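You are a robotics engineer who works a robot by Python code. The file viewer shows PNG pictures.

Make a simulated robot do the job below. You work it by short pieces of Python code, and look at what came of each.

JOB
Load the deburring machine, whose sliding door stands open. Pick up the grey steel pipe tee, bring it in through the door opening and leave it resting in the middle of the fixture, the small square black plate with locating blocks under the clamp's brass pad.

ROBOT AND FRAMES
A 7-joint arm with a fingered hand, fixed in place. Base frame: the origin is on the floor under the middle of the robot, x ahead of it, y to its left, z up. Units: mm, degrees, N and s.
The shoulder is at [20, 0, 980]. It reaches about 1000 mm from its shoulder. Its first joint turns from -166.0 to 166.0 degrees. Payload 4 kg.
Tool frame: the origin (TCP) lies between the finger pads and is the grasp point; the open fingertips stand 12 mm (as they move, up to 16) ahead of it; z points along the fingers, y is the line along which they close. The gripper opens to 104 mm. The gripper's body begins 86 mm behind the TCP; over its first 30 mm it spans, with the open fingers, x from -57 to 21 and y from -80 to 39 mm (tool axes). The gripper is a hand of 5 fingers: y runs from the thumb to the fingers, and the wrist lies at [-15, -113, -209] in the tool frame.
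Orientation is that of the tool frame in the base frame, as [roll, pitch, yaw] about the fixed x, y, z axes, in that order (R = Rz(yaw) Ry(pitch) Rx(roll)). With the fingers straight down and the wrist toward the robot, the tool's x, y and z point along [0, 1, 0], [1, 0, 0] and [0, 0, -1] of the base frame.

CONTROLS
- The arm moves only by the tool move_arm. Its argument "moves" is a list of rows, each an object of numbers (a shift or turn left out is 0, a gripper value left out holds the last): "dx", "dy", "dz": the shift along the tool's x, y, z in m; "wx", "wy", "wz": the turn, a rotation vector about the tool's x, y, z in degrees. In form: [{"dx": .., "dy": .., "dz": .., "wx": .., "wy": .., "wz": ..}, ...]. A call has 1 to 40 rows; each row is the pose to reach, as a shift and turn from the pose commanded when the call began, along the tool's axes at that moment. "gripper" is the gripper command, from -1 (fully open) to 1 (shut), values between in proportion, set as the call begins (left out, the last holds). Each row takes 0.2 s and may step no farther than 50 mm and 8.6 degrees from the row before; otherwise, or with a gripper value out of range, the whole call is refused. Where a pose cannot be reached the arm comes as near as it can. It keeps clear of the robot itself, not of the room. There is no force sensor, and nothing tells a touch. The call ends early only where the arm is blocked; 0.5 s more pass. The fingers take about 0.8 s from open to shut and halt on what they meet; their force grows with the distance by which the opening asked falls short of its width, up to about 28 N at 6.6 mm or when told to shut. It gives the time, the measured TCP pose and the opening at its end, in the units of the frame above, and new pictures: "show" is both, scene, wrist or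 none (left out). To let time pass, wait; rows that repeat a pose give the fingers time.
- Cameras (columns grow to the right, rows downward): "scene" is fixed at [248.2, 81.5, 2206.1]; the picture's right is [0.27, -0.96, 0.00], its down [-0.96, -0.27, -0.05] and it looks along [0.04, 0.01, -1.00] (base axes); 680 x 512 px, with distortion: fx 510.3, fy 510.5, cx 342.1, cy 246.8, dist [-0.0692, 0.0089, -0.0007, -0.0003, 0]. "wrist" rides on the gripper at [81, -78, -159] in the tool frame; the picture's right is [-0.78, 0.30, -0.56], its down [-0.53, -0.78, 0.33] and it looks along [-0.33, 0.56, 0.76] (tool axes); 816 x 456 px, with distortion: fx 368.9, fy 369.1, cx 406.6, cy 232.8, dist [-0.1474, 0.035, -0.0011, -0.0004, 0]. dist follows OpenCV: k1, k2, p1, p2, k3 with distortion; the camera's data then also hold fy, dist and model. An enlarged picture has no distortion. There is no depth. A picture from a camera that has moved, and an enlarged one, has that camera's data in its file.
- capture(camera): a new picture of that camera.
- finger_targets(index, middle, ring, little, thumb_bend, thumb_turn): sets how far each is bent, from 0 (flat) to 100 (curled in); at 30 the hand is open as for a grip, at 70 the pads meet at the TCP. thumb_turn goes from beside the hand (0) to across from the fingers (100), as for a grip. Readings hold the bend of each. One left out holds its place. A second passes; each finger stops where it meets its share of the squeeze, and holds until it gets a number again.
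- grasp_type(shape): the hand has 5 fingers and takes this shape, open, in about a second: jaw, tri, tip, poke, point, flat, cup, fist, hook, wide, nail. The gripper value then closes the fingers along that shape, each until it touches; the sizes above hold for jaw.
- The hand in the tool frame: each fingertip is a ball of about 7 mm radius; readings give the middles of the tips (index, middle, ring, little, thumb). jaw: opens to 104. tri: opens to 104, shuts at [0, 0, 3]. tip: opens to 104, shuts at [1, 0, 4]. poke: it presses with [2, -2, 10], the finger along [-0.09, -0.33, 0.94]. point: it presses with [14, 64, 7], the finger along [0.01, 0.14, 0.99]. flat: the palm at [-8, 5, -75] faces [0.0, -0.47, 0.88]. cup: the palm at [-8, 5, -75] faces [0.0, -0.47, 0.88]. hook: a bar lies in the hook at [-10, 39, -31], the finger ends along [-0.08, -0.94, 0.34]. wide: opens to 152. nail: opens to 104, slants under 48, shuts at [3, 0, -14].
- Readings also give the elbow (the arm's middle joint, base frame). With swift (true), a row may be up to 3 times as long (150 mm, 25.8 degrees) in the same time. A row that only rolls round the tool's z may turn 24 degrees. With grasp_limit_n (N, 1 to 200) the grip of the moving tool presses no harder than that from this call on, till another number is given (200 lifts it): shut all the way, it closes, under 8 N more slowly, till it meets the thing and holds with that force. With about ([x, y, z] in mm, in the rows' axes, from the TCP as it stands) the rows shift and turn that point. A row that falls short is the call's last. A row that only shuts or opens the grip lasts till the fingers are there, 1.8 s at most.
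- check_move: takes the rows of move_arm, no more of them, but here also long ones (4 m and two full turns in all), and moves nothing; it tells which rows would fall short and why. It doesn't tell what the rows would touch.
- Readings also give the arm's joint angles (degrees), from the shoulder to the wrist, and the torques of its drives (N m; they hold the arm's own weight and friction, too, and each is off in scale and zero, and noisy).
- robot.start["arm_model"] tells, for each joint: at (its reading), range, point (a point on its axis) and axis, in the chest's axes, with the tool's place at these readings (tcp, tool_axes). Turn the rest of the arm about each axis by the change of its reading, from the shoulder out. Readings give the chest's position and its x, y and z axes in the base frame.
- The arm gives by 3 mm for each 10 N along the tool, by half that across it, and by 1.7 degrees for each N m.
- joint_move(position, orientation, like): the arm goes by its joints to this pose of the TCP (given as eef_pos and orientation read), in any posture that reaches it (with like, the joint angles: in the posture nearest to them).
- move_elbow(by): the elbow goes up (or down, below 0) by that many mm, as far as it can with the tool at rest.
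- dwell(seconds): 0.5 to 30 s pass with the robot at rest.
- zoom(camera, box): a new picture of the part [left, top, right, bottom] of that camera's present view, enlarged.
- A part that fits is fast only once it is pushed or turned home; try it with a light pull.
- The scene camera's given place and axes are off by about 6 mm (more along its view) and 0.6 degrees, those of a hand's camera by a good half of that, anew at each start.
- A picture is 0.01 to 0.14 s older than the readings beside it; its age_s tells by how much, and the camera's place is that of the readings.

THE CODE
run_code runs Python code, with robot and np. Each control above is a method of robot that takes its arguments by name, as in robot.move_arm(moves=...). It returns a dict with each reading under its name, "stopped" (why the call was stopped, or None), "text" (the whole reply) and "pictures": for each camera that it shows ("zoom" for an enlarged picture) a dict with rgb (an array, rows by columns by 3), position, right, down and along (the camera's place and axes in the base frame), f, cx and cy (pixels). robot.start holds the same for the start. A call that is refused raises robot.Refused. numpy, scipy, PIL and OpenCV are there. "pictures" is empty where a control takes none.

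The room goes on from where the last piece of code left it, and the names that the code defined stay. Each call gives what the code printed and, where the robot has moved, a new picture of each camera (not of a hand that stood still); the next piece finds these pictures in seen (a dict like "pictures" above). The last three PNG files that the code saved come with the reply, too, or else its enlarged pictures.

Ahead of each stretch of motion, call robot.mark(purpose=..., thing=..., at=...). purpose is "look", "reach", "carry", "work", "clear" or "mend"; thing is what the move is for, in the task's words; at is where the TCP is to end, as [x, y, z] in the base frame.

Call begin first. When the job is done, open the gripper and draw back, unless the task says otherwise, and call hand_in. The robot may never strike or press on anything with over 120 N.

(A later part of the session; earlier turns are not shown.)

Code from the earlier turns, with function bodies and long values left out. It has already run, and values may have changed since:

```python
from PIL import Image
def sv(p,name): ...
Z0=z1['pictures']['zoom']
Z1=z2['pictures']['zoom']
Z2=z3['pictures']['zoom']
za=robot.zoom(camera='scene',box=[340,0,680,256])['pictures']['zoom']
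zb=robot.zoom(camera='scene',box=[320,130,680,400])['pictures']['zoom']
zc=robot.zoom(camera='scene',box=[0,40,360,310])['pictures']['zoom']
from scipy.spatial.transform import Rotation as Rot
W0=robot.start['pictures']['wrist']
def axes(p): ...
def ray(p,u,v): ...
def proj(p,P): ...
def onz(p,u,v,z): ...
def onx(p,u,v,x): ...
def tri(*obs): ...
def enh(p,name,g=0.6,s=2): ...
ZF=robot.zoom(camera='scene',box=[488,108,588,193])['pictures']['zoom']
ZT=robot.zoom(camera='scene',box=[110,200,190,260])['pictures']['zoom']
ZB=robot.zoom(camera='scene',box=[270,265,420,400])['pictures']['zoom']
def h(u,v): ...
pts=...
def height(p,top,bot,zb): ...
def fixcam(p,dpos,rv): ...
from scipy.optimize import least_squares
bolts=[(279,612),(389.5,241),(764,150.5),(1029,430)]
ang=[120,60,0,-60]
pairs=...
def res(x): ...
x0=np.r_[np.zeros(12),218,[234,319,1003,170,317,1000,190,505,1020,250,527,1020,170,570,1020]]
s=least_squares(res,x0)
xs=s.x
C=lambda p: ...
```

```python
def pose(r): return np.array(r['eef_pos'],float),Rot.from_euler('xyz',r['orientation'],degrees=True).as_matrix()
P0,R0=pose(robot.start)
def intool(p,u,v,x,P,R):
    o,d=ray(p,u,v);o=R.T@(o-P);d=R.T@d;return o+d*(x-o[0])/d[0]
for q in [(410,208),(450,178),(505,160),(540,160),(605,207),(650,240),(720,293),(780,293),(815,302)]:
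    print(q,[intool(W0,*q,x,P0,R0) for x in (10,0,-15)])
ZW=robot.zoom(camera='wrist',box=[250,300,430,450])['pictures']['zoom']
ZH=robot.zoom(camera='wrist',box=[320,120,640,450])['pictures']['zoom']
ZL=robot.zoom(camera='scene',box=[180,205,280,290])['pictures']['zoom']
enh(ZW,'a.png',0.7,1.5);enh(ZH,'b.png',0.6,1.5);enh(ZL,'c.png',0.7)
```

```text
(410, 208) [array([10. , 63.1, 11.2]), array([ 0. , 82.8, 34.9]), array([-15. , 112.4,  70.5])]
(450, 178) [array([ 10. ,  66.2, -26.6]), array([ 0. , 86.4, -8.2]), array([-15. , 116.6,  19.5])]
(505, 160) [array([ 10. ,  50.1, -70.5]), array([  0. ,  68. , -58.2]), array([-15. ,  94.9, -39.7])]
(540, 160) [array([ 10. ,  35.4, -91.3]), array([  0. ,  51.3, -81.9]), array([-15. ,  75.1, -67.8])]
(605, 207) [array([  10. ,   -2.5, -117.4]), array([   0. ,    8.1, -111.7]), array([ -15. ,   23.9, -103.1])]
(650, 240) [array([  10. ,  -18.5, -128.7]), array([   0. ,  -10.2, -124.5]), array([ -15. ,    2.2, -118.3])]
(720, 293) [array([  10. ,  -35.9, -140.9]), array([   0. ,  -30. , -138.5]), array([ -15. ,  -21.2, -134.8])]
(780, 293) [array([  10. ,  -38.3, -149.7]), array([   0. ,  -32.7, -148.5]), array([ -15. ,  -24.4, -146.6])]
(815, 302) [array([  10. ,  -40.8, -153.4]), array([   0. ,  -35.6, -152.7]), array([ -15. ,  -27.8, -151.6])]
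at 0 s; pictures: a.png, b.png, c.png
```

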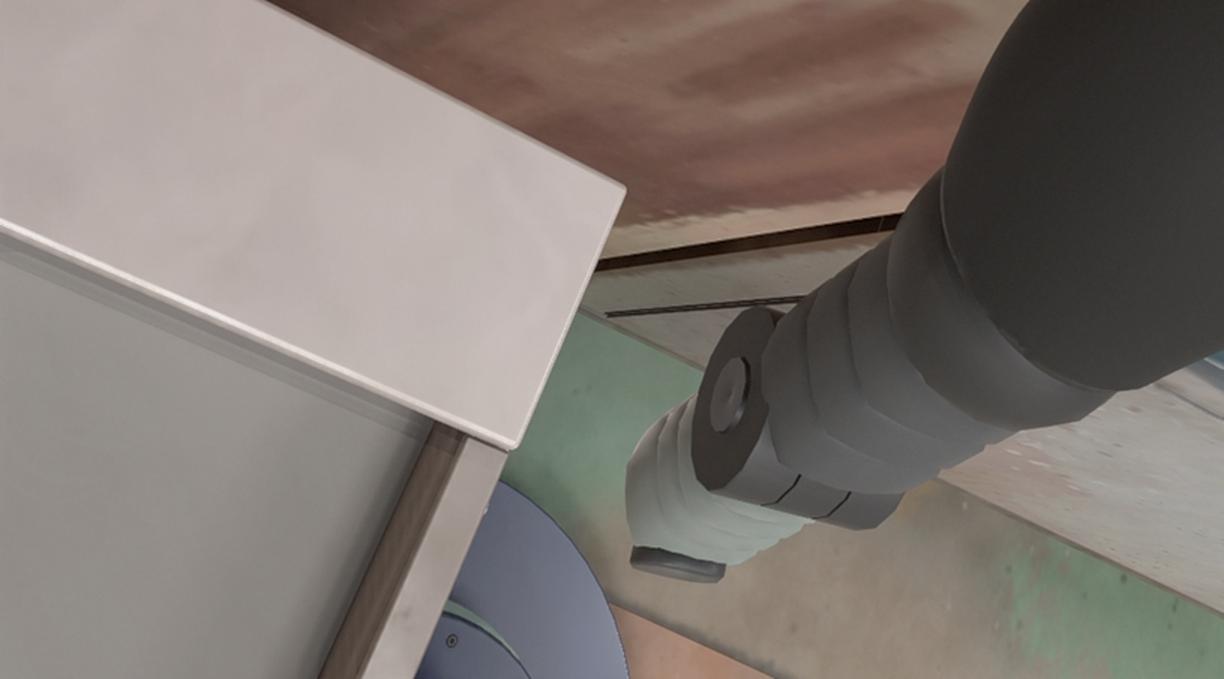

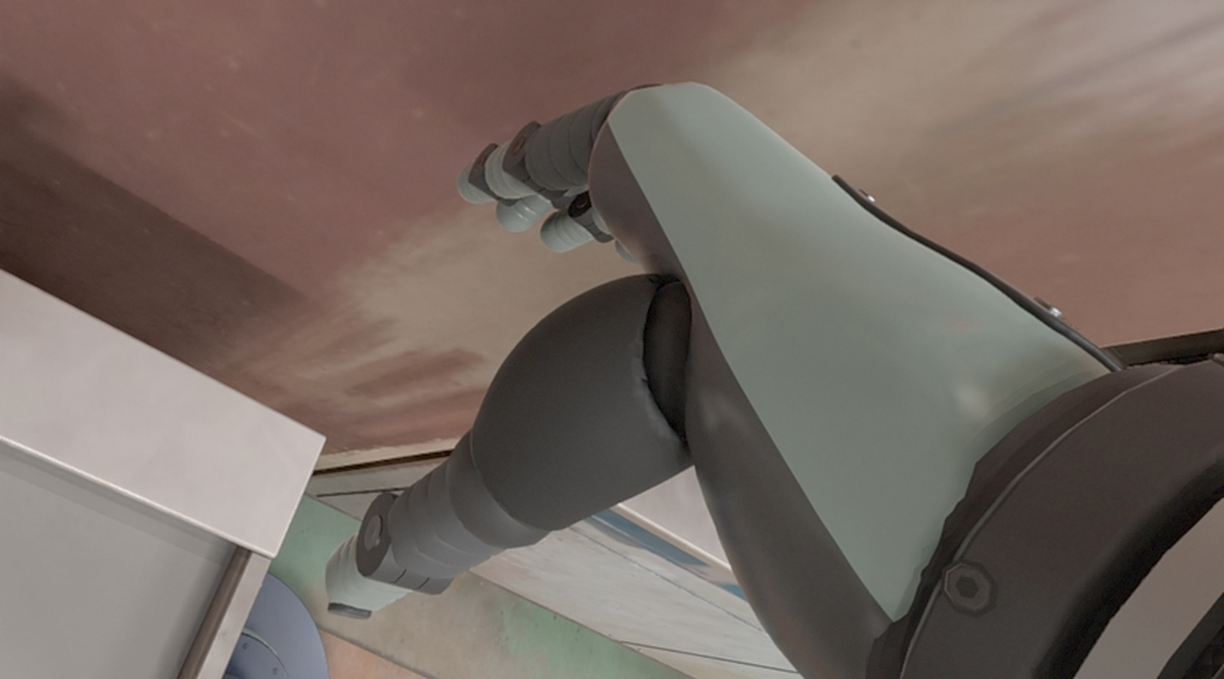

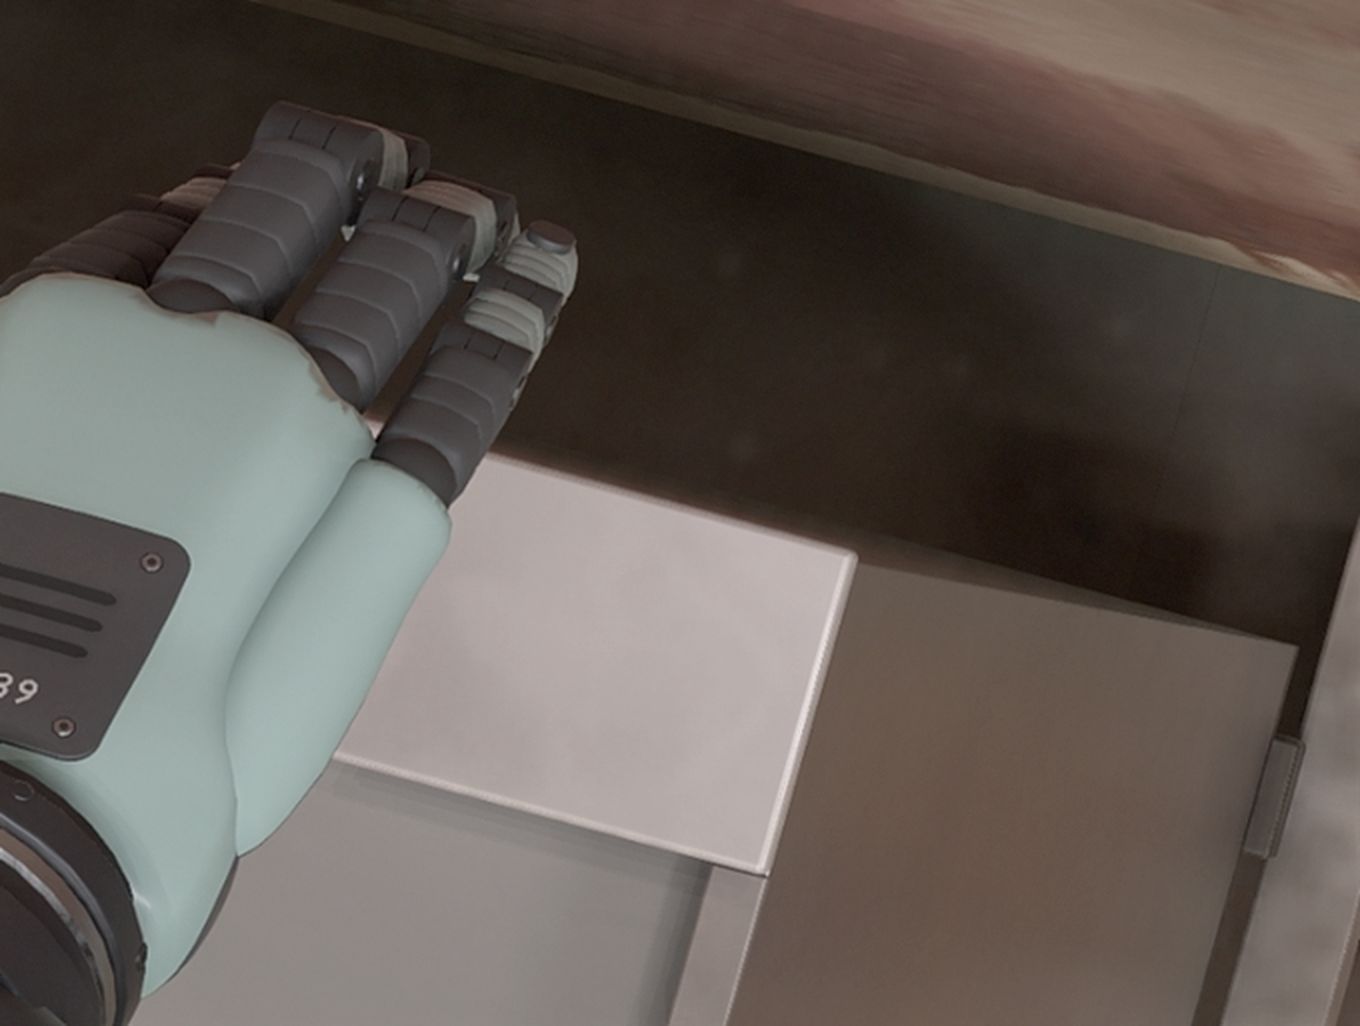

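```python
def h15(u,v): return ((u+.5)/1.5-.5,(v+.5)/1.5-.5)
pairs=[((ZL,*h(857,553)),(ZW,*h15(627,186))),((ZL,*h(767,875)),(ZW,*h15(516,449))),((ZT,*h(848,799)),(Z2,527,341)),((ZT,*h(819,324)),(Z2,603,138)),((ZT,*h(362,806)),(Z2,226,283))]
s=least_squares(res,x0);xs=s.x;print(xs[:13].round(2),xs[13:].reshape(-1,3),s.cost);print(res(xs))
for q in [(596,314),(490,375),(717,314),(429,481)]:
    print(tri((C(ZB),*h(*q)),(fixcam(ZW,xs[6:9],xs[9:12]),*h15(452,640))))
# arm model
AM=robot.start['arm_model']
def fk(q):
    T=np.eye(4);out=[]
    for i in range(7):
        a=np.array(AM['axis'][i]);a=a/np.linalg.norm(a);p=np.array(AM['point'][i])
        out.append(T[:3,:3]@p+T[:3,3]+[0,0,980.6])
        R=Rot.from_rotvec(a*np.radians(q[i]-AM['at'][i])).as_matrix()
        M=np.eye(4);M[:3,:3]=R;M[:3,3]=p-R@p;T=T@M
    return T[:3,:3]@AM['tcp']+T[:3,3]+[0,0,980.6],T[:3,:3]@np.array(AM['tool_axes']).T,np.array(out)
print(fk(AM['at']))
def toolR(yaw,tilt):
    # yaw: heading of tool y (thumb->fingers); tilt>0: fingers lean forward, wrist lower
    base=np.array([[0,1,0],[1,0,0],[0,0,-1.]]).T
    return Rot.from_euler('z',yaw,degrees=True).as_matrix()@Rot.from_euler('y',-tilt,degrees=True).as_matrix()@base
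print(toolR(0,5).round(3).tolist())
def rows_for(Pc,Rc,poses):
    rows=[]
    for P,R in poses:
        d=Rc.T@(np.array(P)-Pc)/1000;w=np.degrees(Rot.from_matrix(Rc.T@R).as_rotvec())
        rows.append(dict(zip(['dx','dy','dz','wx','wy','wz'],[float(x) for x in np.r_[d,w]])))
    return rows
print(robot.check_move(moves=rows_for(P0,R0,[([205,535,1110],toolR(63,5)),([205,535,1025],toolR(63,5))])))
```

```text
[  7.2   0.2  -4.4  -0.2  -0.1   0.5  -5.5  -0.3   0.8  -0.1   0.3   0.6
 217.5] [[ 236.8  314.1  989.9]
 [ 170.5  313.1  989.5]
 [ 189.8  506.7 1006.9]
 [ 254.7  529.4 1007.5]
 [ 170.6  572.  1007.1]] 15.769102696521216
[ 1.8  0.  -0.6 -0.5 -0.2  1.2 -2.2 -0.1  0.3 -0.6  1.3  2.3  0.8  1.3
 -0.1  0.4 -1.  -0.5  0.3 -1.  -0.4  0.6  0.5 -0.5 -0.7  0.8  0.7 -0.5
 -0.2 -0.1  0.1  0.1  1.1 -1.1 -1.   0.6  0.4 -1.  -0.3  0.5  0.4 -0.
  0.6  0.2]
(array([123.8,  67. , 349.4]), [1.6, 1.6])
(array([109.1, 109.1, 470.4]), [14.9, 14.9])
(array([125.7,   4.3, 182.5]), [5.7, 5.7])
(array([ 87.7, 127.7, 541.4]), [38.4, 38.4])
(array([ 218. ,  373. , 1210.1]), array([[ 0.,  1., -0.],
       [ 1., -0.,  0.],
       [ 0., -0., -1.]]), array([[  20. ,    0. ,  790.6],
       [  20. ,    0. ,  980.6],
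       [ -20.1,   17.9, 1085.8],
       [-113.8,   59.7, 1331.2],
       [ -43.9,  155.1, 1359.4],
       [ 104.5,  358. , 1419.3],
       [ 146.6,  358. , 1363.4]]))
[[0.0, 0.996, 0.087], [1.0, 0.0, 0.0], [0.0, 0.087, -0.996]]
{'stopped': None, 'text': 'every row is in reach\nfingertips at the last pose, as now bent (base frame): [[226.0, 589.0, 1026.0], [242.0, 582.0, 1025.0], [257.0, 574.0, 1029.0], [268.0, 564.0, 1048.0], [178.0, 483.0, 1017.0]]', 'every row is in reach': '', 'fingertips at the last pose, as now bent (base frame)': [[226.0, 589.0, 1026.0], [242.0, 582.0, 1025.0], [257.0, 574.0, 1029.0], [268.0, 564.0, 1048.0], [178.0, 483.0, 1017.0]], 'pictures': {}}
at 0 s; pictures: scene, wrist
```

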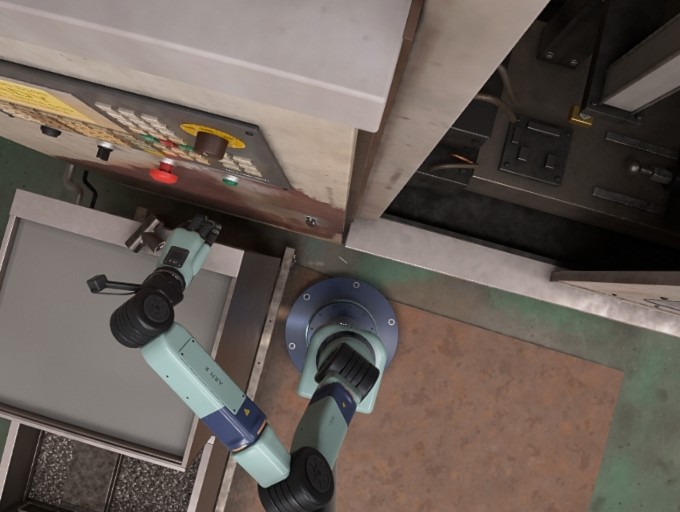

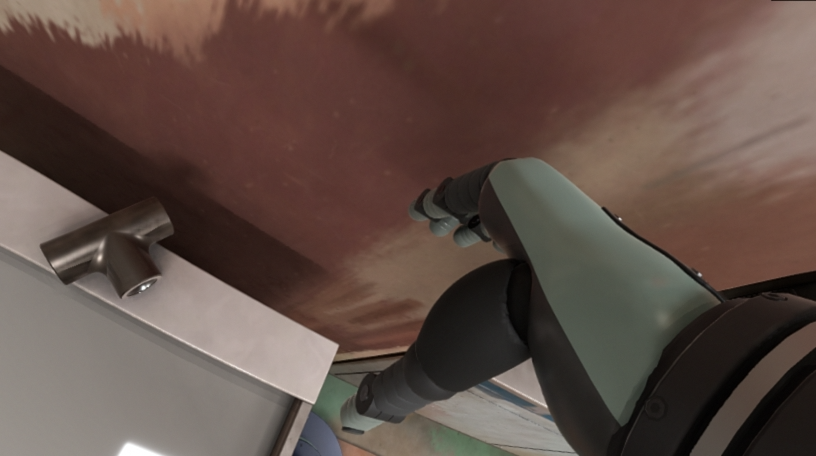

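```python
from scipy.spatial.transform import Slerp
from scipy.interpolate import CubicSpline, PchipInterpolator
CMD=[np.array([218.,373.,1210.1]),toolR(0,0)]
def ease(n):
    t=np.arange(1,n+1)/n; return 0.5*(t*t*(3-2*t))+0.5*t
def steps(poses,start=None):
    P,R=start or CMD;m=a=0
    for p,r in poses:
        m=max(m,np.linalg.norm(p-P));a=max(a,np.degrees(Rot.from_matrix(R.T@r).magnitude()));P,R=p,r
    return round(m,1),round(a,1)
def go(poses,**kw):
    r=robot.move_arm(moves=rows_for(CMD[0],CMD[1],poses),**kw)
    if not r['stopped']: CMD[0],CMD[1]=np.array(poses[-1][0],float),poses[-1][1]
    P,R=pose(r)
    print(r['text']);print('stopped',r['stopped'],'err',P-poses[-1][0],np.degrees(Rot.from_matrix(R@poses[-1][1].T).as_rotvec()).round(2))
    return r
def curve(way,n):
    # way: rows of x,y,z,yaw,tilt
    way=np.array(way,float)
    d=np.maximum(np.linalg.norm(np.diff(way[:,:3],axis=0),axis=1),5.5*np.linalg.norm(np.diff(way[:,3:],axis=0),axis=1))
    u=np.r_[0,np.cumsum(d)]/d.sum();f=PchipInterpolator(u,way)
    return [(w[:3],toolR(w[3],w[4])) for w in f(ease(n))]
path=curve([[218,373,1210.1,0,0],[206,470,1165,34,3],[205,535,1095,63,5]],11)
print(steps(path))
robot.mark(purpose='reach',thing='grey steel pipe tee',at=[205,535,1095])
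r1=go(path,show='both')
W1=r1['pictures']['wrist']
```

```text
(np.float64(22.0), np.float64(7.2))
time_s: 2.8
eef_pos: [203.4, 533.5, 1092.2]
orientation: [174.9, 0.0, 152.8]
opening: 103.8
shape: jaw
bend: [30.0, 30.0, 30.0, 30.0, 30.0, 97.0]
fingertips: [[5.9, 58.1, 2.4], [-11.3, 58.9, 3.7], [-28.1, 58.4, -0.2], [-41.9, 57.5, -19.0], [-0.2, -58.6, 1.6]]
joint angles: [59.7, -15.0, 120.9, 90.9, 15.9, 39.6, -4.3]
joint torques: [0.03, 10.51, -2.18, -9.59, 0.01, -0.98, -0.02]
elbow: [-28.5, 86.2, 1346.7]
joints allow a turn about the tool's z of: [120.0, -120.0]
chest position: [-0.1, 0.7, 980.6]
chest axes: [[1.0, 0.0, 0.0], [0.0, 1.0, 0.0], [0.0, 0.0, 1.0]]
stopped None err [-1.6 -1.5 -2.8] [ 0.1 -0.1 -0.2]
at 3 s; pictures: scene, wrist
```

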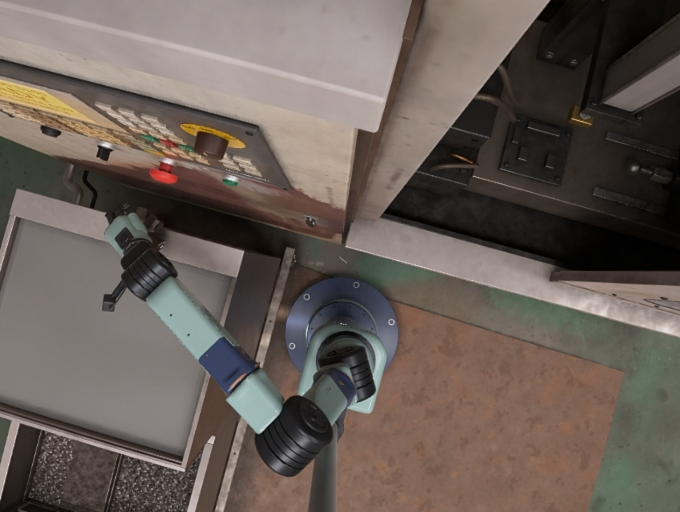

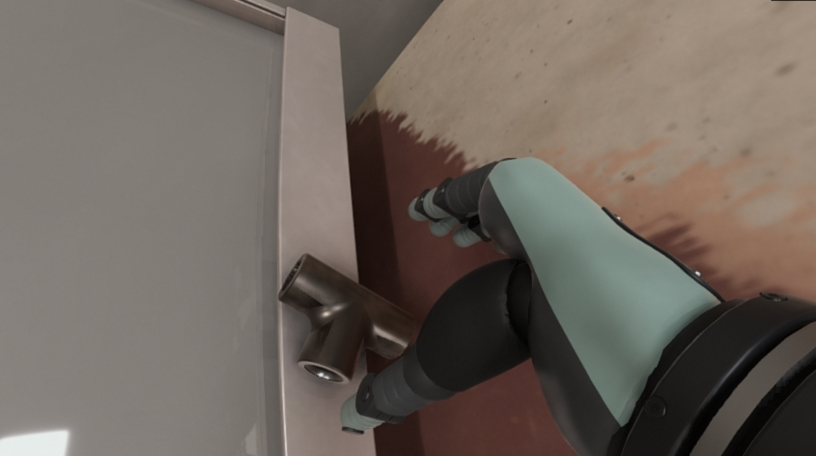

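```python
P1,R1=pose(r1)
Z3=robot.zoom(camera='wrist',box=[255,240,445,400])['pictures']['zoom']
Z4=robot.zoom(camera='wrist',box=[240,0,380,80])['pictures']['zoom']
Z5=robot.zoom(camera='scene',box=[0,175,60,230])['pictures']['zoom']
enh(Z3,'a.png',0.6,2);enh(Z4,'b.png',0.7,1.5);enh(Z5,'c.png',0.8,1.5)
print({k:v for k,v in Z3.items() if k!='rgb'})
```

```text
{'position': array([  90.3,  489. , 1244.7]), 'right': array([ 0.8, -0.1,  0.6]), 'down': array([ 0.1, -0.9, -0.4]), 'along': array([ 0.6,  0.4, -0.7]), 'f': 981.7, 'cx': 568.8, 'cy': -19.3, 'age_s': 0.098}
at 3 s; pictures: a.png, b.png, c.png
```

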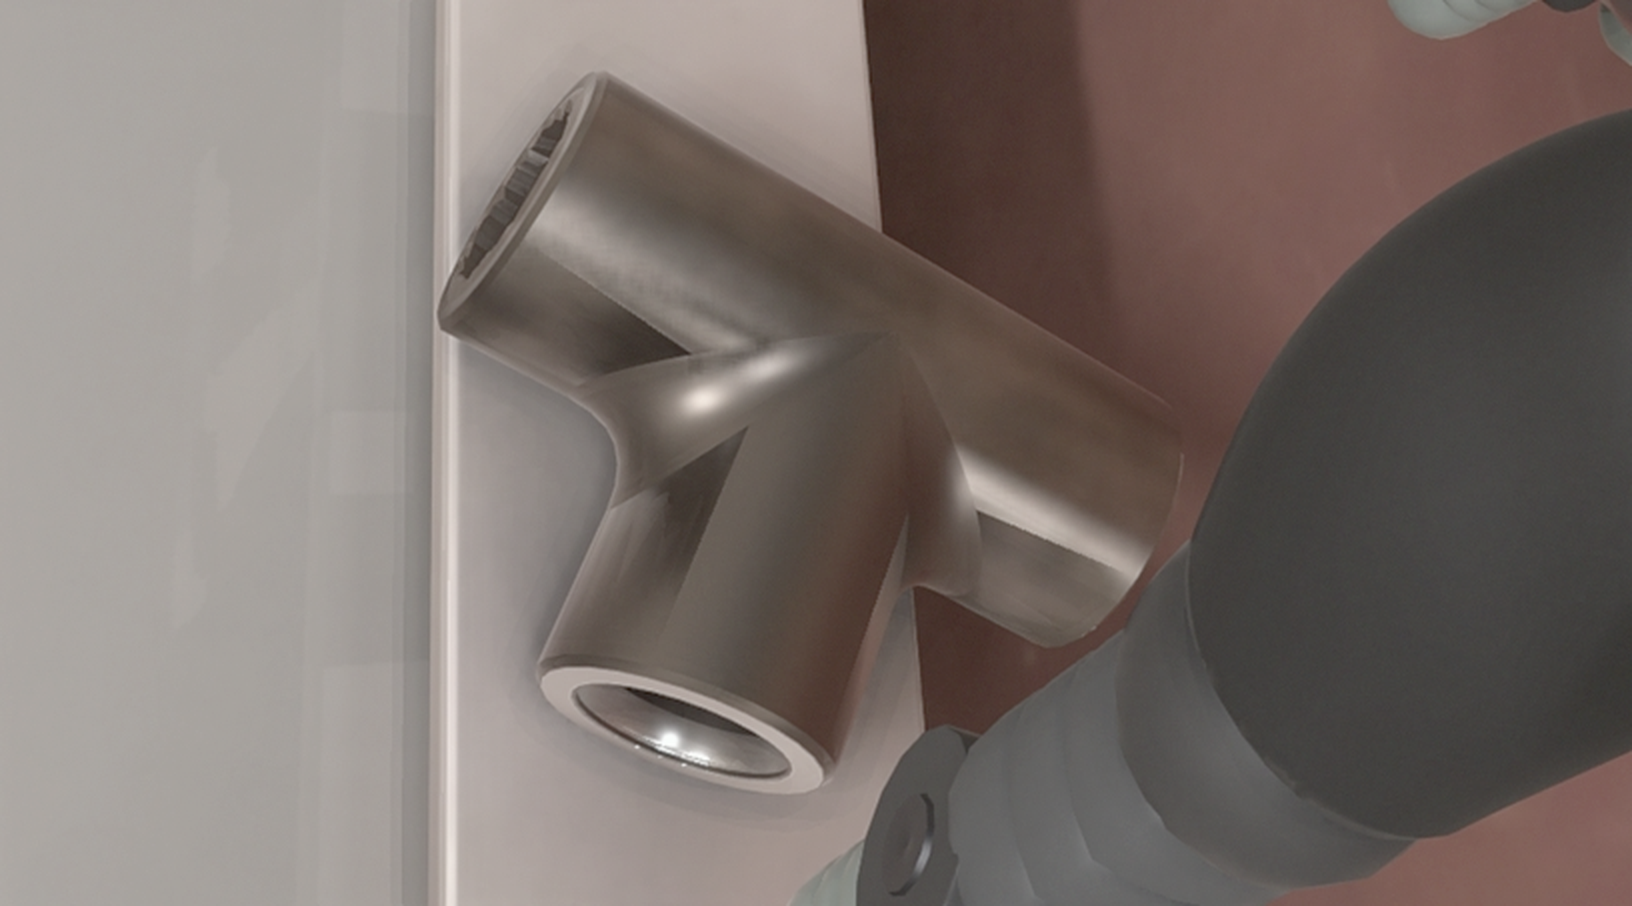

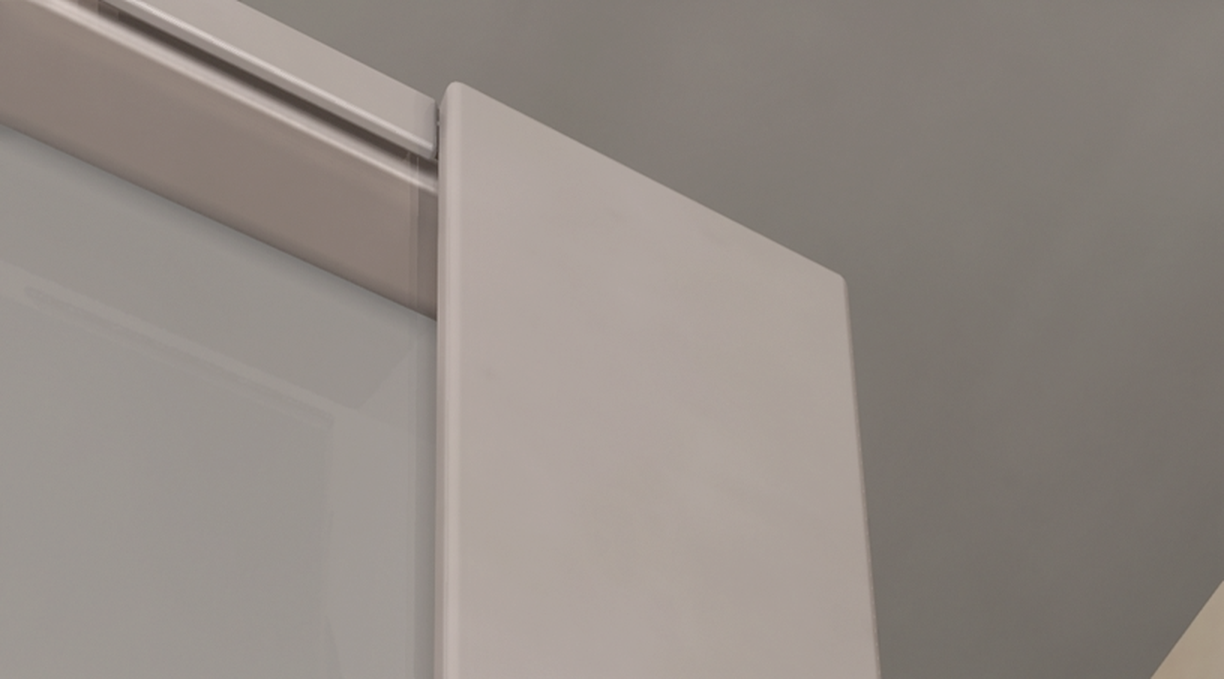

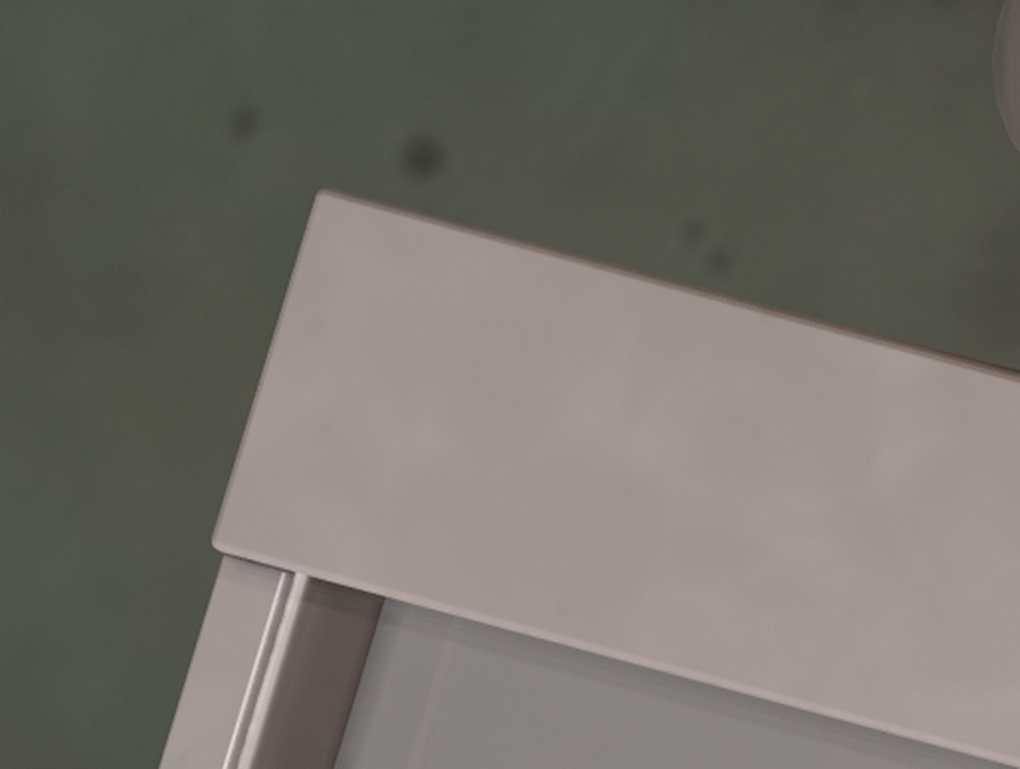

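```python
def fixw(p,d,rv):
    A=axes(p); return fixcam(p,A@d,A@rv)
def cam(p,x):
    return fixcam(p,x[:3],x[3:6]) if p['position'][2]>2000 else fixw(p,x[6:9],x[9:12])
def teepts(t):
    c=t[:3];a=np.radians(t[3]);f=np.array([np.cos(a),np.sin(a),0]);l=np.array([-f[1],f[0],0])
    return dict(branch=c-f*t[5],left=c+l*t[4],right=c-l*t[4]),f,l
obs_t=[('branch',ZT,h(848,799)),('branch',Z2,(527,341)),('branch',Z3,h(682,730)),
('right',ZT,h(819,324)),('right',Z2,(603,138)),('left',ZT,h(362,806)),('left',Z2,(226,283)),('left',Z3,h(517,193))]
corn=[[(ZL,h(857,553)),(ZW,h15(627,186))],[(ZL,h(767,875)),(ZW,h15(516,449))],[(Z5,h15(320,189)),(Z4,h15(845,278))],[(Z5,h15(212,546)),(Z4,h15(453,81))]]
# silhouette points of the run and of the branch
sil=[('run',Z3,h(700,130)),('run',Z3,h(1100,363)),('run',Z3,h(500,358)),('run',Z3,h(1000,624)),('br',Z3,h(570,592)),('br',Z3,h(862,684)),
('run',ZT,h(650,306)),('run',ZT,h(300,676)),('run',ZT,h(880,463)),('run',ZT,h(500,864)),('br',ZT,h(900,670)),('br',ZT,h(700,849))]
def res2(x):
    r=list(x[:3]/[4,4,8])+list(x[3:6]/0.4)+list(x[6:9]/2.5)+list(x[9:12]/0.25)
    c=cam(ZB,x)
    for b,a in zip(bolts,ang):
        r+=list((proj(c,[x[12]*np.cos(np.radians(a)),x[12]*np.sin(np.radians(a)),20])[0]-h(*b))/1.0)
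    t=x[13:20];T,f,l=teepts(t)
    def rp(p,P,uv,s=0.7):
        q=cam(p,x);return list((proj(q,P)[0]-uv)*np.linalg.norm(P-q['position'])/p['f']/s)
    for k,p,uv in obs_t: r+=rp(p,T[k],uv)
    for i,cs in enumerate(corn):
        P=np.r_[x[20+2*i:22+2*i],t[2]-t[6]]
        for p,uv in cs: r+=rp(p,P,uv,1.0)
    for k,p,uv in sil:
        o,d=ray(cam(p,x),*uv);n=np.cross(d,l if k=='run' else f);n/=np.linalg.norm(n)
        r.append((abs(np.dot(o-t[:3],n))-t[6])/0.6)
    return np.array(r)
x0=np.r_[np.zeros(12),218,[212,550,1007,63,47,50,17],[237,314,170,313,237,910,170,910]]
s=least_squares(res2,x0);x2=s.x
np.set_printoptions(precision=2,suppress=True)
print(x2[:13],x2[13:20],x2[20:],s.cost);print(res2(x2));print(np.sqrt(np.diag(np.linalg.inv(s.jac.T@s.jac))))
print(tri((Z2,527,341),(Z3,*h(682,730))),tri((Z2,226,283),(Z3,*h(517,193))))
```

```text
[ 13.16   3.07  -5.37  -0.31   0.05   0.1    0.66   1.97  -1.6    0.33
  -0.13  -0.47 217.56] [ 217.74  550.   1010.22   63.16   46.93   49.45   18.66] [241.66 314.4  175.61 313.74 234.59 897.53 169.37 896.34] 23.589390355002827
[ 3.29  0.77 -0.67 -0.77  0.11  0.25  0.26  0.79 -0.64  1.32 -0.51 -1.88
  1.26  2.29 -0.58  1.25 -1.34 -0.64  0.46 -1.84 -0.23  0.44  1.49 -0.46
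 -0.2  -0.79  0.79 -0.55 -1.01  0.94  0.34  0.38 -0.61  0.49  0.85  0.08
 -0.36  0.17  0.4  -0.1  -0.6   0.37  0.59 -0.2   0.15 -0.27 -0.3  -0.08
  0.59 -0.18  0.07 -0.78 -0.46  1.25  0.21 -0.28 -0.09  0.3  -0.48 -0.44
  0.41  0.11 -0.8  -0.26]
[2.37 3.23 3.84 0.09 0.06 0.12 1.85 1.36 1.93 0.16 0.19 0.15 0.72 0.85
 1.22 3.34 0.25 0.34 0.49 0.21 1.05 0.97 0.85 0.9  1.42 3.24 1.26 3.27]
(array([ 198.43,  507.79, 1002.66]), [0.3, 0.3]) (array([180.89, 577.42, 995.28]), [0.5, 0.5])
at 3 s; pictures: none, as the robot has not moved
```

```python
from PIL import ImageDraw
def overlay(p,name,pts=(),circ=(),lines=(),g=0.6,s=2,q=None):
    q=q or p
    im=np.clip((p['rgb']/255.)**g*255,0,255).astype(np.uint8);hh,w=im.shape[:2]
    I=Image.fromarray(im).resize((int(w*s),int(hh*s)),Image.LANCZOS);D=ImageDraw.Draw(I)
    f=lambda P:(proj(q,P)+.5)*s-.5
    for P in pts:
        u,v=f(P)[0];D.line([u-6,v,u+6,v],fill='red');D.line([u,v-6,u,v+6],fill='red')
    for P,r in circ:
        d=np.array(P)-q['position'];d/=np.linalg.norm(d);a=np.cross(d,[0.3,0.5,0.8]);a/=np.linalg.norm(a);b=np.cross(d,a)
        D.line([tuple(x) for x in f([P+r*(np.cos(t)*a+np.sin(t)*b) for t in np.linspace(0,2*np.pi,40)])],fill='yellow')
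    for L in lines: D.line([tuple(x) for x in f(L)],fill='cyan')
    I.save(name)
Za=robot.zoom(camera='wrist',box=[390,165,510,265])['pictures']['zoom']
Zb=robot.zoom(camera='wrist',box=[310,360,430,450])['pictures']['zoom']
Zc=robot.zoom(camera='scene',box=[85,190,205,320])['pictures']['zoom']
tips=[P1+R1@np.array(t) for t in r1['fingertips']]
overlay(Za,'a.png',tips,[(t,7) for t in tips],s=1.5);overlay(Zb,'b.png',tips,[(t,7) for t in tips],s=1.5)
Pk,Rk,J=fk(r1['joint angles']);print(Pk,P1,J)
overlay(Zc,'c.png',tips+[W1['position'],J[5],J[6]],[(t,7) for t in tips])
```

```text
[ 203.86  534.41 1092.74] [ 203.4  533.5 1092.2] [[  20.      0.    790.6 ]
 [  20.      0.    980.6 ]
 [   5.14   25.46 1090.72]
 [ -29.68   84.92 1347.62]
 [  30.26  189.16 1329.61]
 [ 157.49  410.81 1291.35]
 [ 178.79  452.45 1239.29]]
at 3 s; pictures: a.png, b.png, c.png
```

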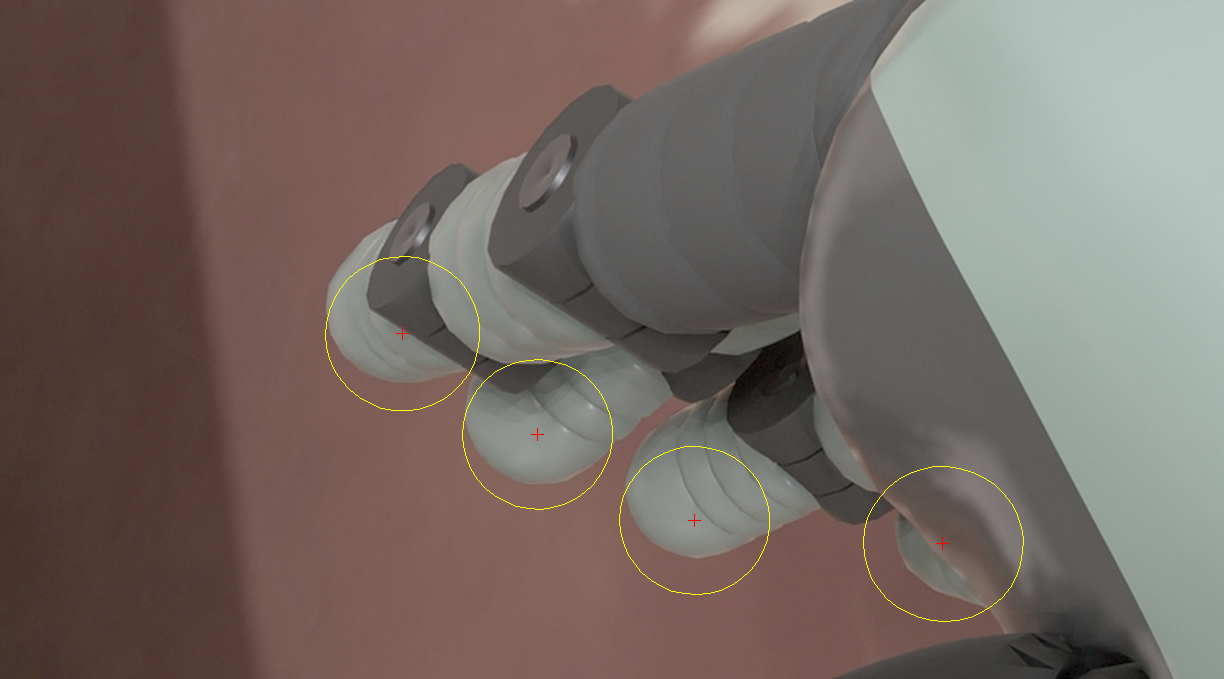

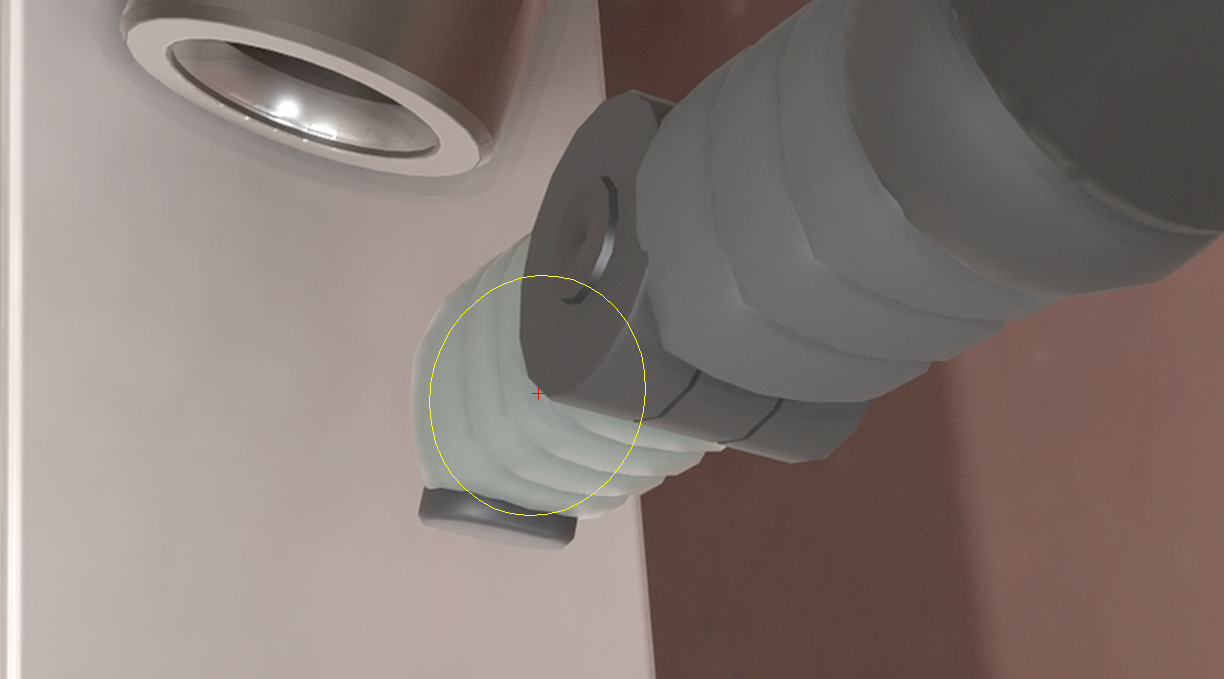

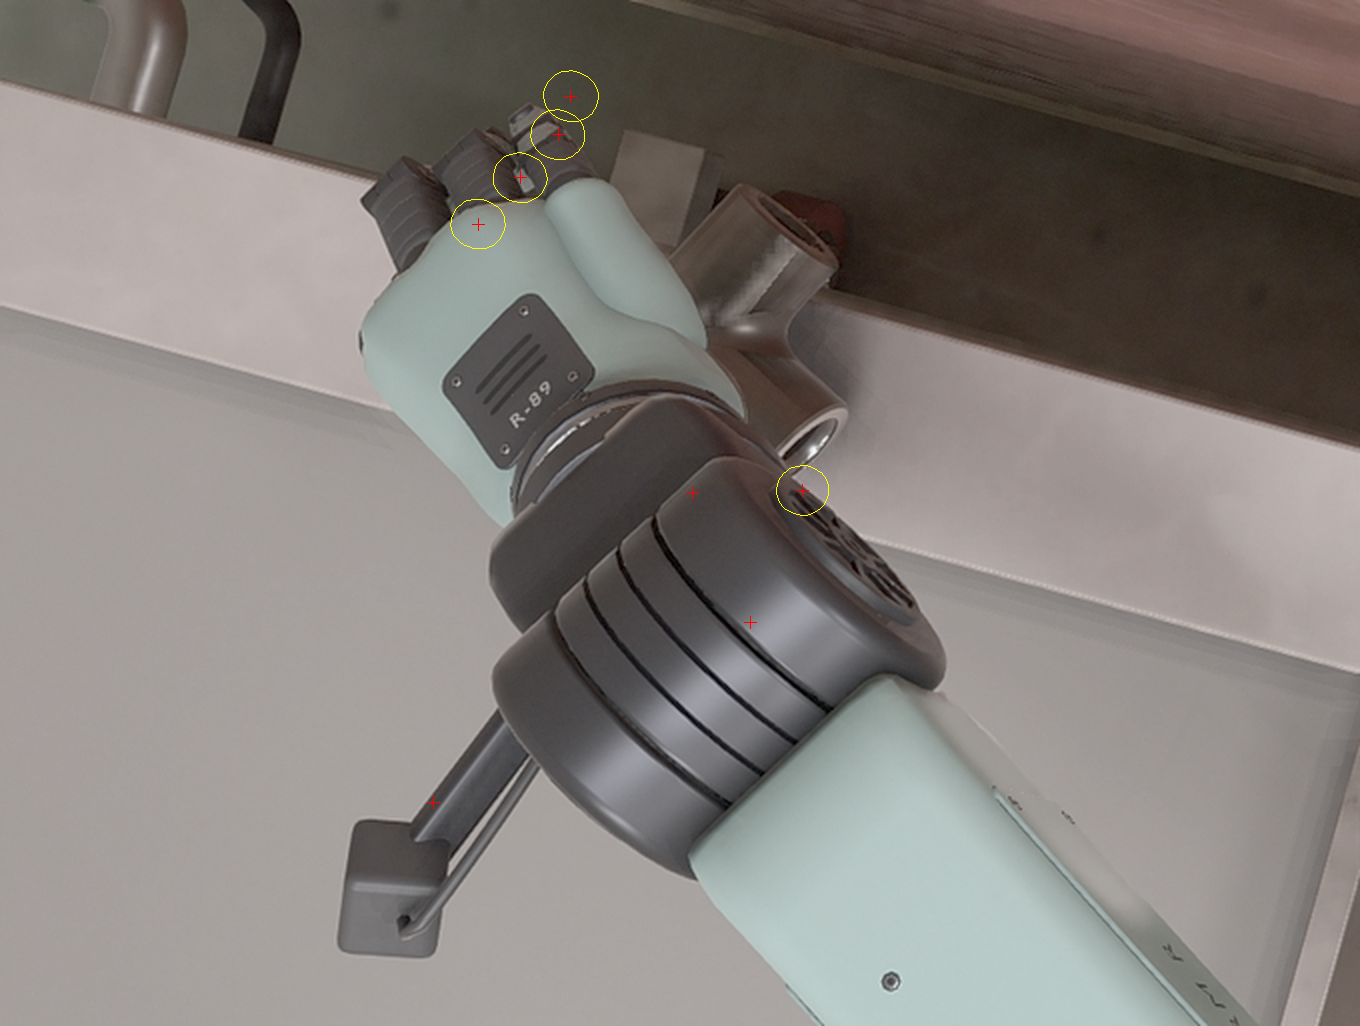

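```python
FT=np.array(r1['fingertips'])
def pz(P,R,d): return P+d[:3],Rot.from_rotvec(np.radians(d[3:])).as_matrix()@R
def camn(p,x,d=None,P=None):
    q=cam(p,x)
    if d is not None and p['position'][2]<2000:
        Rd=Rot.from_rotvec(np.radians(d[3:])).as_matrix()
        q=fixcam(q,Rd@(q['position']-P)+P+d[:3]-q['position'],d[3:])
    return q
screws0=[(410,348),(479,367),(372,417),(442,436)];screws1=[(456,382),(524,311),(504,450),(572,377)]
def res3(x,bs=1.0):
    r=list(x[:3]/[4,4,8])+list(x[3:6]/0.4)+list(x[6:9]/2.5)+list(x[9:12]/0.25)
    d0=x[28:34];d1=x[34:40]
    r+=list(d0/[.6,.6,.6,.12,.12,.12])+list(d1/[.6,.6,.6,.12,.12,.12])
    def cm(p):
        if p is Z2 or p is ZW: return camn(p,x,d0,P0)
        return camn(p,x,d1,P1)
    c=cam(ZB,x)
    for b,a in zip(bolts,ang):
        r+=list((proj(c,[x[12]*np.cos(np.radians(a)),x[12]*np.sin(np.radians(a)),20])[0]-h(*b))/bs)
    t=x[13:20];T,f,l=teepts(t)
    def rp(p,P,uv,s=0.7):
        q=cm(p);return list((proj(q,P)[0]-uv)*np.linalg.norm(P-q['position'])/p['f']/s)
    for k,p,uv in obs_t: r+=rp(p,T[k],uv)
    for i,cs in enumerate(corn):
        P=np.r_[x[20+2*i:22+2*i],t[2]-t[6]]
        for p,uv in cs: r+=rp(p,P,uv,1.0)
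    for k,p,uv in sil:
        o,d=ray(cm(p),*uv);n=np.cross(d,l if k=='run' else f);n/=np.linalg.norm(n)
        r.append((abs(np.dot(o-t[:3],n))-t[6])/0.6)
    A=pz(P0,R0,d0);B=pz(P1,R1,d1)
    for i,uv in enumerate([(400,305),(540,409),(698,483)]): r+=rp(Za,B[0]+B[1]@FT[i],h15(*uv),1.0)
    r+=rp(Zb,B[0]+B[1]@FT[4],h15(525,385),1.2)
    r+=rp(Zc,B[0]+B[1]@FT[3],h(534,128),1.5)+rp(ZL,A[0]+A[1]@FT[3],h(543,256),1.5)
    for i in range(4):
        S=x[40+3*i:43+3*i]
        r+=rp(Z0,A[0]+A[1]@S,screws0[i],0.5)+rp(Zc,B[0]+B[1]@S,h(*screws1[i]),0.5)
    return np.array(r)
x0=np.r_[x2,np.zeros(12),np.tile([-15,0,-120],4)]
for bs in (1.0,30):
    s=least_squares(res3,x0,args=(bs,));x3=s.x
    print(x3[:13],'\ntee',x3[13:20],x3[20:28],'\n',x3[28:40],x3[40:],s.cost);print(res3(x3,bs));print(np.sqrt(np.diag(np.linalg.inv(s.jac.T@s.jac)))[:20])
```

```text
[ 12.18   5.47  -9.46  -0.38   0.04   0.08   1.08   3.26   0.43   0.28
  -0.33  -0.26 217.11] 
tee [ 217.25  549.42 1009.44   63.09   46.82   49.32   18.57] [240.85 314.62 175.04 313.97 234.27 895.53 169.33 894.51] 
 [-0.01 -0.37 -0.01  0.03  0.    0.12 -0.52  0.23  0.09  0.02  0.02  0.04] [  -1.16   -0.58 -116.05  -25.34   -0.51 -115.8    -1.18  -24.95 -133.61
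  -25.45  -24.75 -134.15] 27.62356698576356
[ 3.05  1.37 -1.18 -0.94  0.09  0.21  0.43  1.3   0.17  1.11 -1.31 -1.04
 -0.01 -0.61 -0.01  0.23  0.04  0.98 -0.87  0.38  0.15  0.2   0.14  0.36
  1.33  2.27 -0.57  1.23 -1.38 -0.72  0.43 -2.01 -0.16  0.6   1.17 -0.71
 -0.18 -0.47  0.96 -0.47 -1.13  0.78  0.27  0.44 -0.61  0.23  0.7   0.14
 -0.39  0.37  0.46 -0.27 -0.6   0.52  0.6  -0.32  0.17 -0.34 -0.38 -0.09
  0.45 -0.34 -0.18 -0.52 -0.39  1.07  0.1  -0.18  0.06  0.12 -0.27 -0.38
  0.3   0.15 -0.68 -0.28  0.51  0.45  0.05  0.31 -0.02  1.58  0.22 -1.6
 -0.23  0.   -0.4   0.4  -0.13 -0.07  0.12 -0.08  0.03  0.02 -0.03  0.02
 -0.29 -0.17  0.27 -0.18 -0.03 -0.01  0.02 -0.02]
[1.89 2.49 2.95 0.07 0.06 0.11 0.84 0.83 1.04 0.16 0.18 0.14 0.67 0.73
 0.83 1.51 0.24 0.29 0.44 0.19]
[  4.71   5.27  -6.8   -0.43  -0.21  -0.46   0.96   2.39   1.42   0.03
  -0.23   0.03 217.58] 
tee [ 219.09  549.92 1007.68   62.63   46.99   49.55   18.65] [240.81 314.19 174.83 314.04 239.27 896.94 174.05 896.38] 
 [-0.18 -0.31 -0.03  0.09  0.    0.09  0.08  0.19  0.07 -0.01 -0.02 -0.06] [  -2.35   -1.36 -120.28  -26.51   -1.5  -120.24   -2.17  -25.74 -137.88
  -26.41  -25.75 -138.64] 12.919507135089262
[ 1.18  1.32 -0.85 -1.08 -0.52 -1.15  0.38  0.95  0.57  0.13 -0.92  0.11
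 -0.31 -0.51 -0.06  0.79  0.04  0.75  0.13  0.31  0.12 -0.1  -0.19 -0.52
  0.04  0.17 -0.07  0.1  -0.11 -0.02  0.   -0.1  -0.02  0.68  1.09 -0.76
 -0.16 -0.51  1.03 -0.44 -1.18  0.69  0.23  0.61 -0.64  0.05  0.78  0.19
 -0.32  0.25  0.37 -0.17 -0.46  0.39  0.46 -0.23 -0.08 -0.01 -0.05  0.12
  0.12  0.09  0.15 -0.21 -0.37  1.04  0.13 -0.08  0.09  0.15 -0.22 -0.32
  0.2   0.03 -0.73 -0.28  0.22  0.26 -0.15  0.07 -0.14  1.29  0.36 -0.99
 -0.58  0.72 -0.69 -0.21 -0.14 -0.08  0.13 -0.09  0.    0.   -0.    0.
 -0.33 -0.19  0.3  -0.2  -0.08 -0.05  0.07 -0.05]
[ 2.87  2.86  5.31  0.16  0.16  0.19  0.86  0.87  1.11  0.18  0.18  0.15
 16.97  0.87  0.85  1.71  0.28  0.31  0.46  0.2 ]
at 3 s; pictures: none, as the robot has not moved
```

```python
yaw=62.9;f=np.array([np.cos(np.radians(yaw)),np.sin(np.radians(yaw)),0]);l=np.array([-f[1],f[0],0])
G=np.array([218.6,549.8,1017.0])-15.8*f+3*l
off=np.array([1.4,1.2,2.4])
Gc=G+off
path=curve([[*CMD[0],63,5],[Gc[0],Gc[1],1058,63,5],[*Gc,63,5]],6)
print(G,steps(path))
robot.mark(purpose='reach',thing='grey steel pipe tee',at=[float(v) for v in G.round(0)])
r2=go(path,show='both');P2,R2=pose(r2)
Z6=robot.zoom(camera='wrist',box=[280,150,540,450])['pictures']['zoom']
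def teelines(t):
    T,f,l=teepts(t);up=np.array([0,0,1.]);a=np.linspace(0,2*np.pi,40)[:,None]
    return [T['branch']+t[6]*(np.cos(a)*l+np.sin(a)*up),T['left']+t[6]*(np.cos(a)*f+np.sin(a)*up),T['right']+t[6]*(np.cos(a)*f+np.sin(a)*up)]
overlay(Z6,'a.png',lines=teelines(x3[13:20]),q=cam(Z6,x3))
```

```text
[ 208.73  537.1  1017.  ] (np.float64(15.4), 0)
time_s: 4.6
eef_pos: [209.3, 537.3, 1017.5]
orientation: [175.0, 0.1, 152.8]
opening: 103.8
shape: jaw
bend: [30.0, 30.0, 30.0, 30.0, 30.0, 97.0]
fingertips: [[5.9, 58.1, 2.4], [-11.3, 58.9, 3.7], [-28.1, 58.4, -0.2], [-41.9, 57.5, -19.0], [-0.2, -58.6, 1.6]]
joint angles: [66.2, -18.3, 127.8, 98.1, 21.7, 29.4, -9.3]
joint torques: [0.45, 12.29, -1.63, -9.06, 0.18, -1.1, -0.09]
elbow: [-25.3, 110.4, 1341.4]
joints allow a turn about the tool's z of: [130.0, -140.0]
chest position: [-0.1, 0.7, 980.6]
chest axes: [[1.0, 0.0, 0.0], [0.0, 1.0, 0.0], [0.0, 0.0, 1.0]]
stopped None err [-0.83 -1.   -1.9 ] [-0.05 -0.09 -0.2 ]
at 5 s; pictures: scene, wrist, a.png
```

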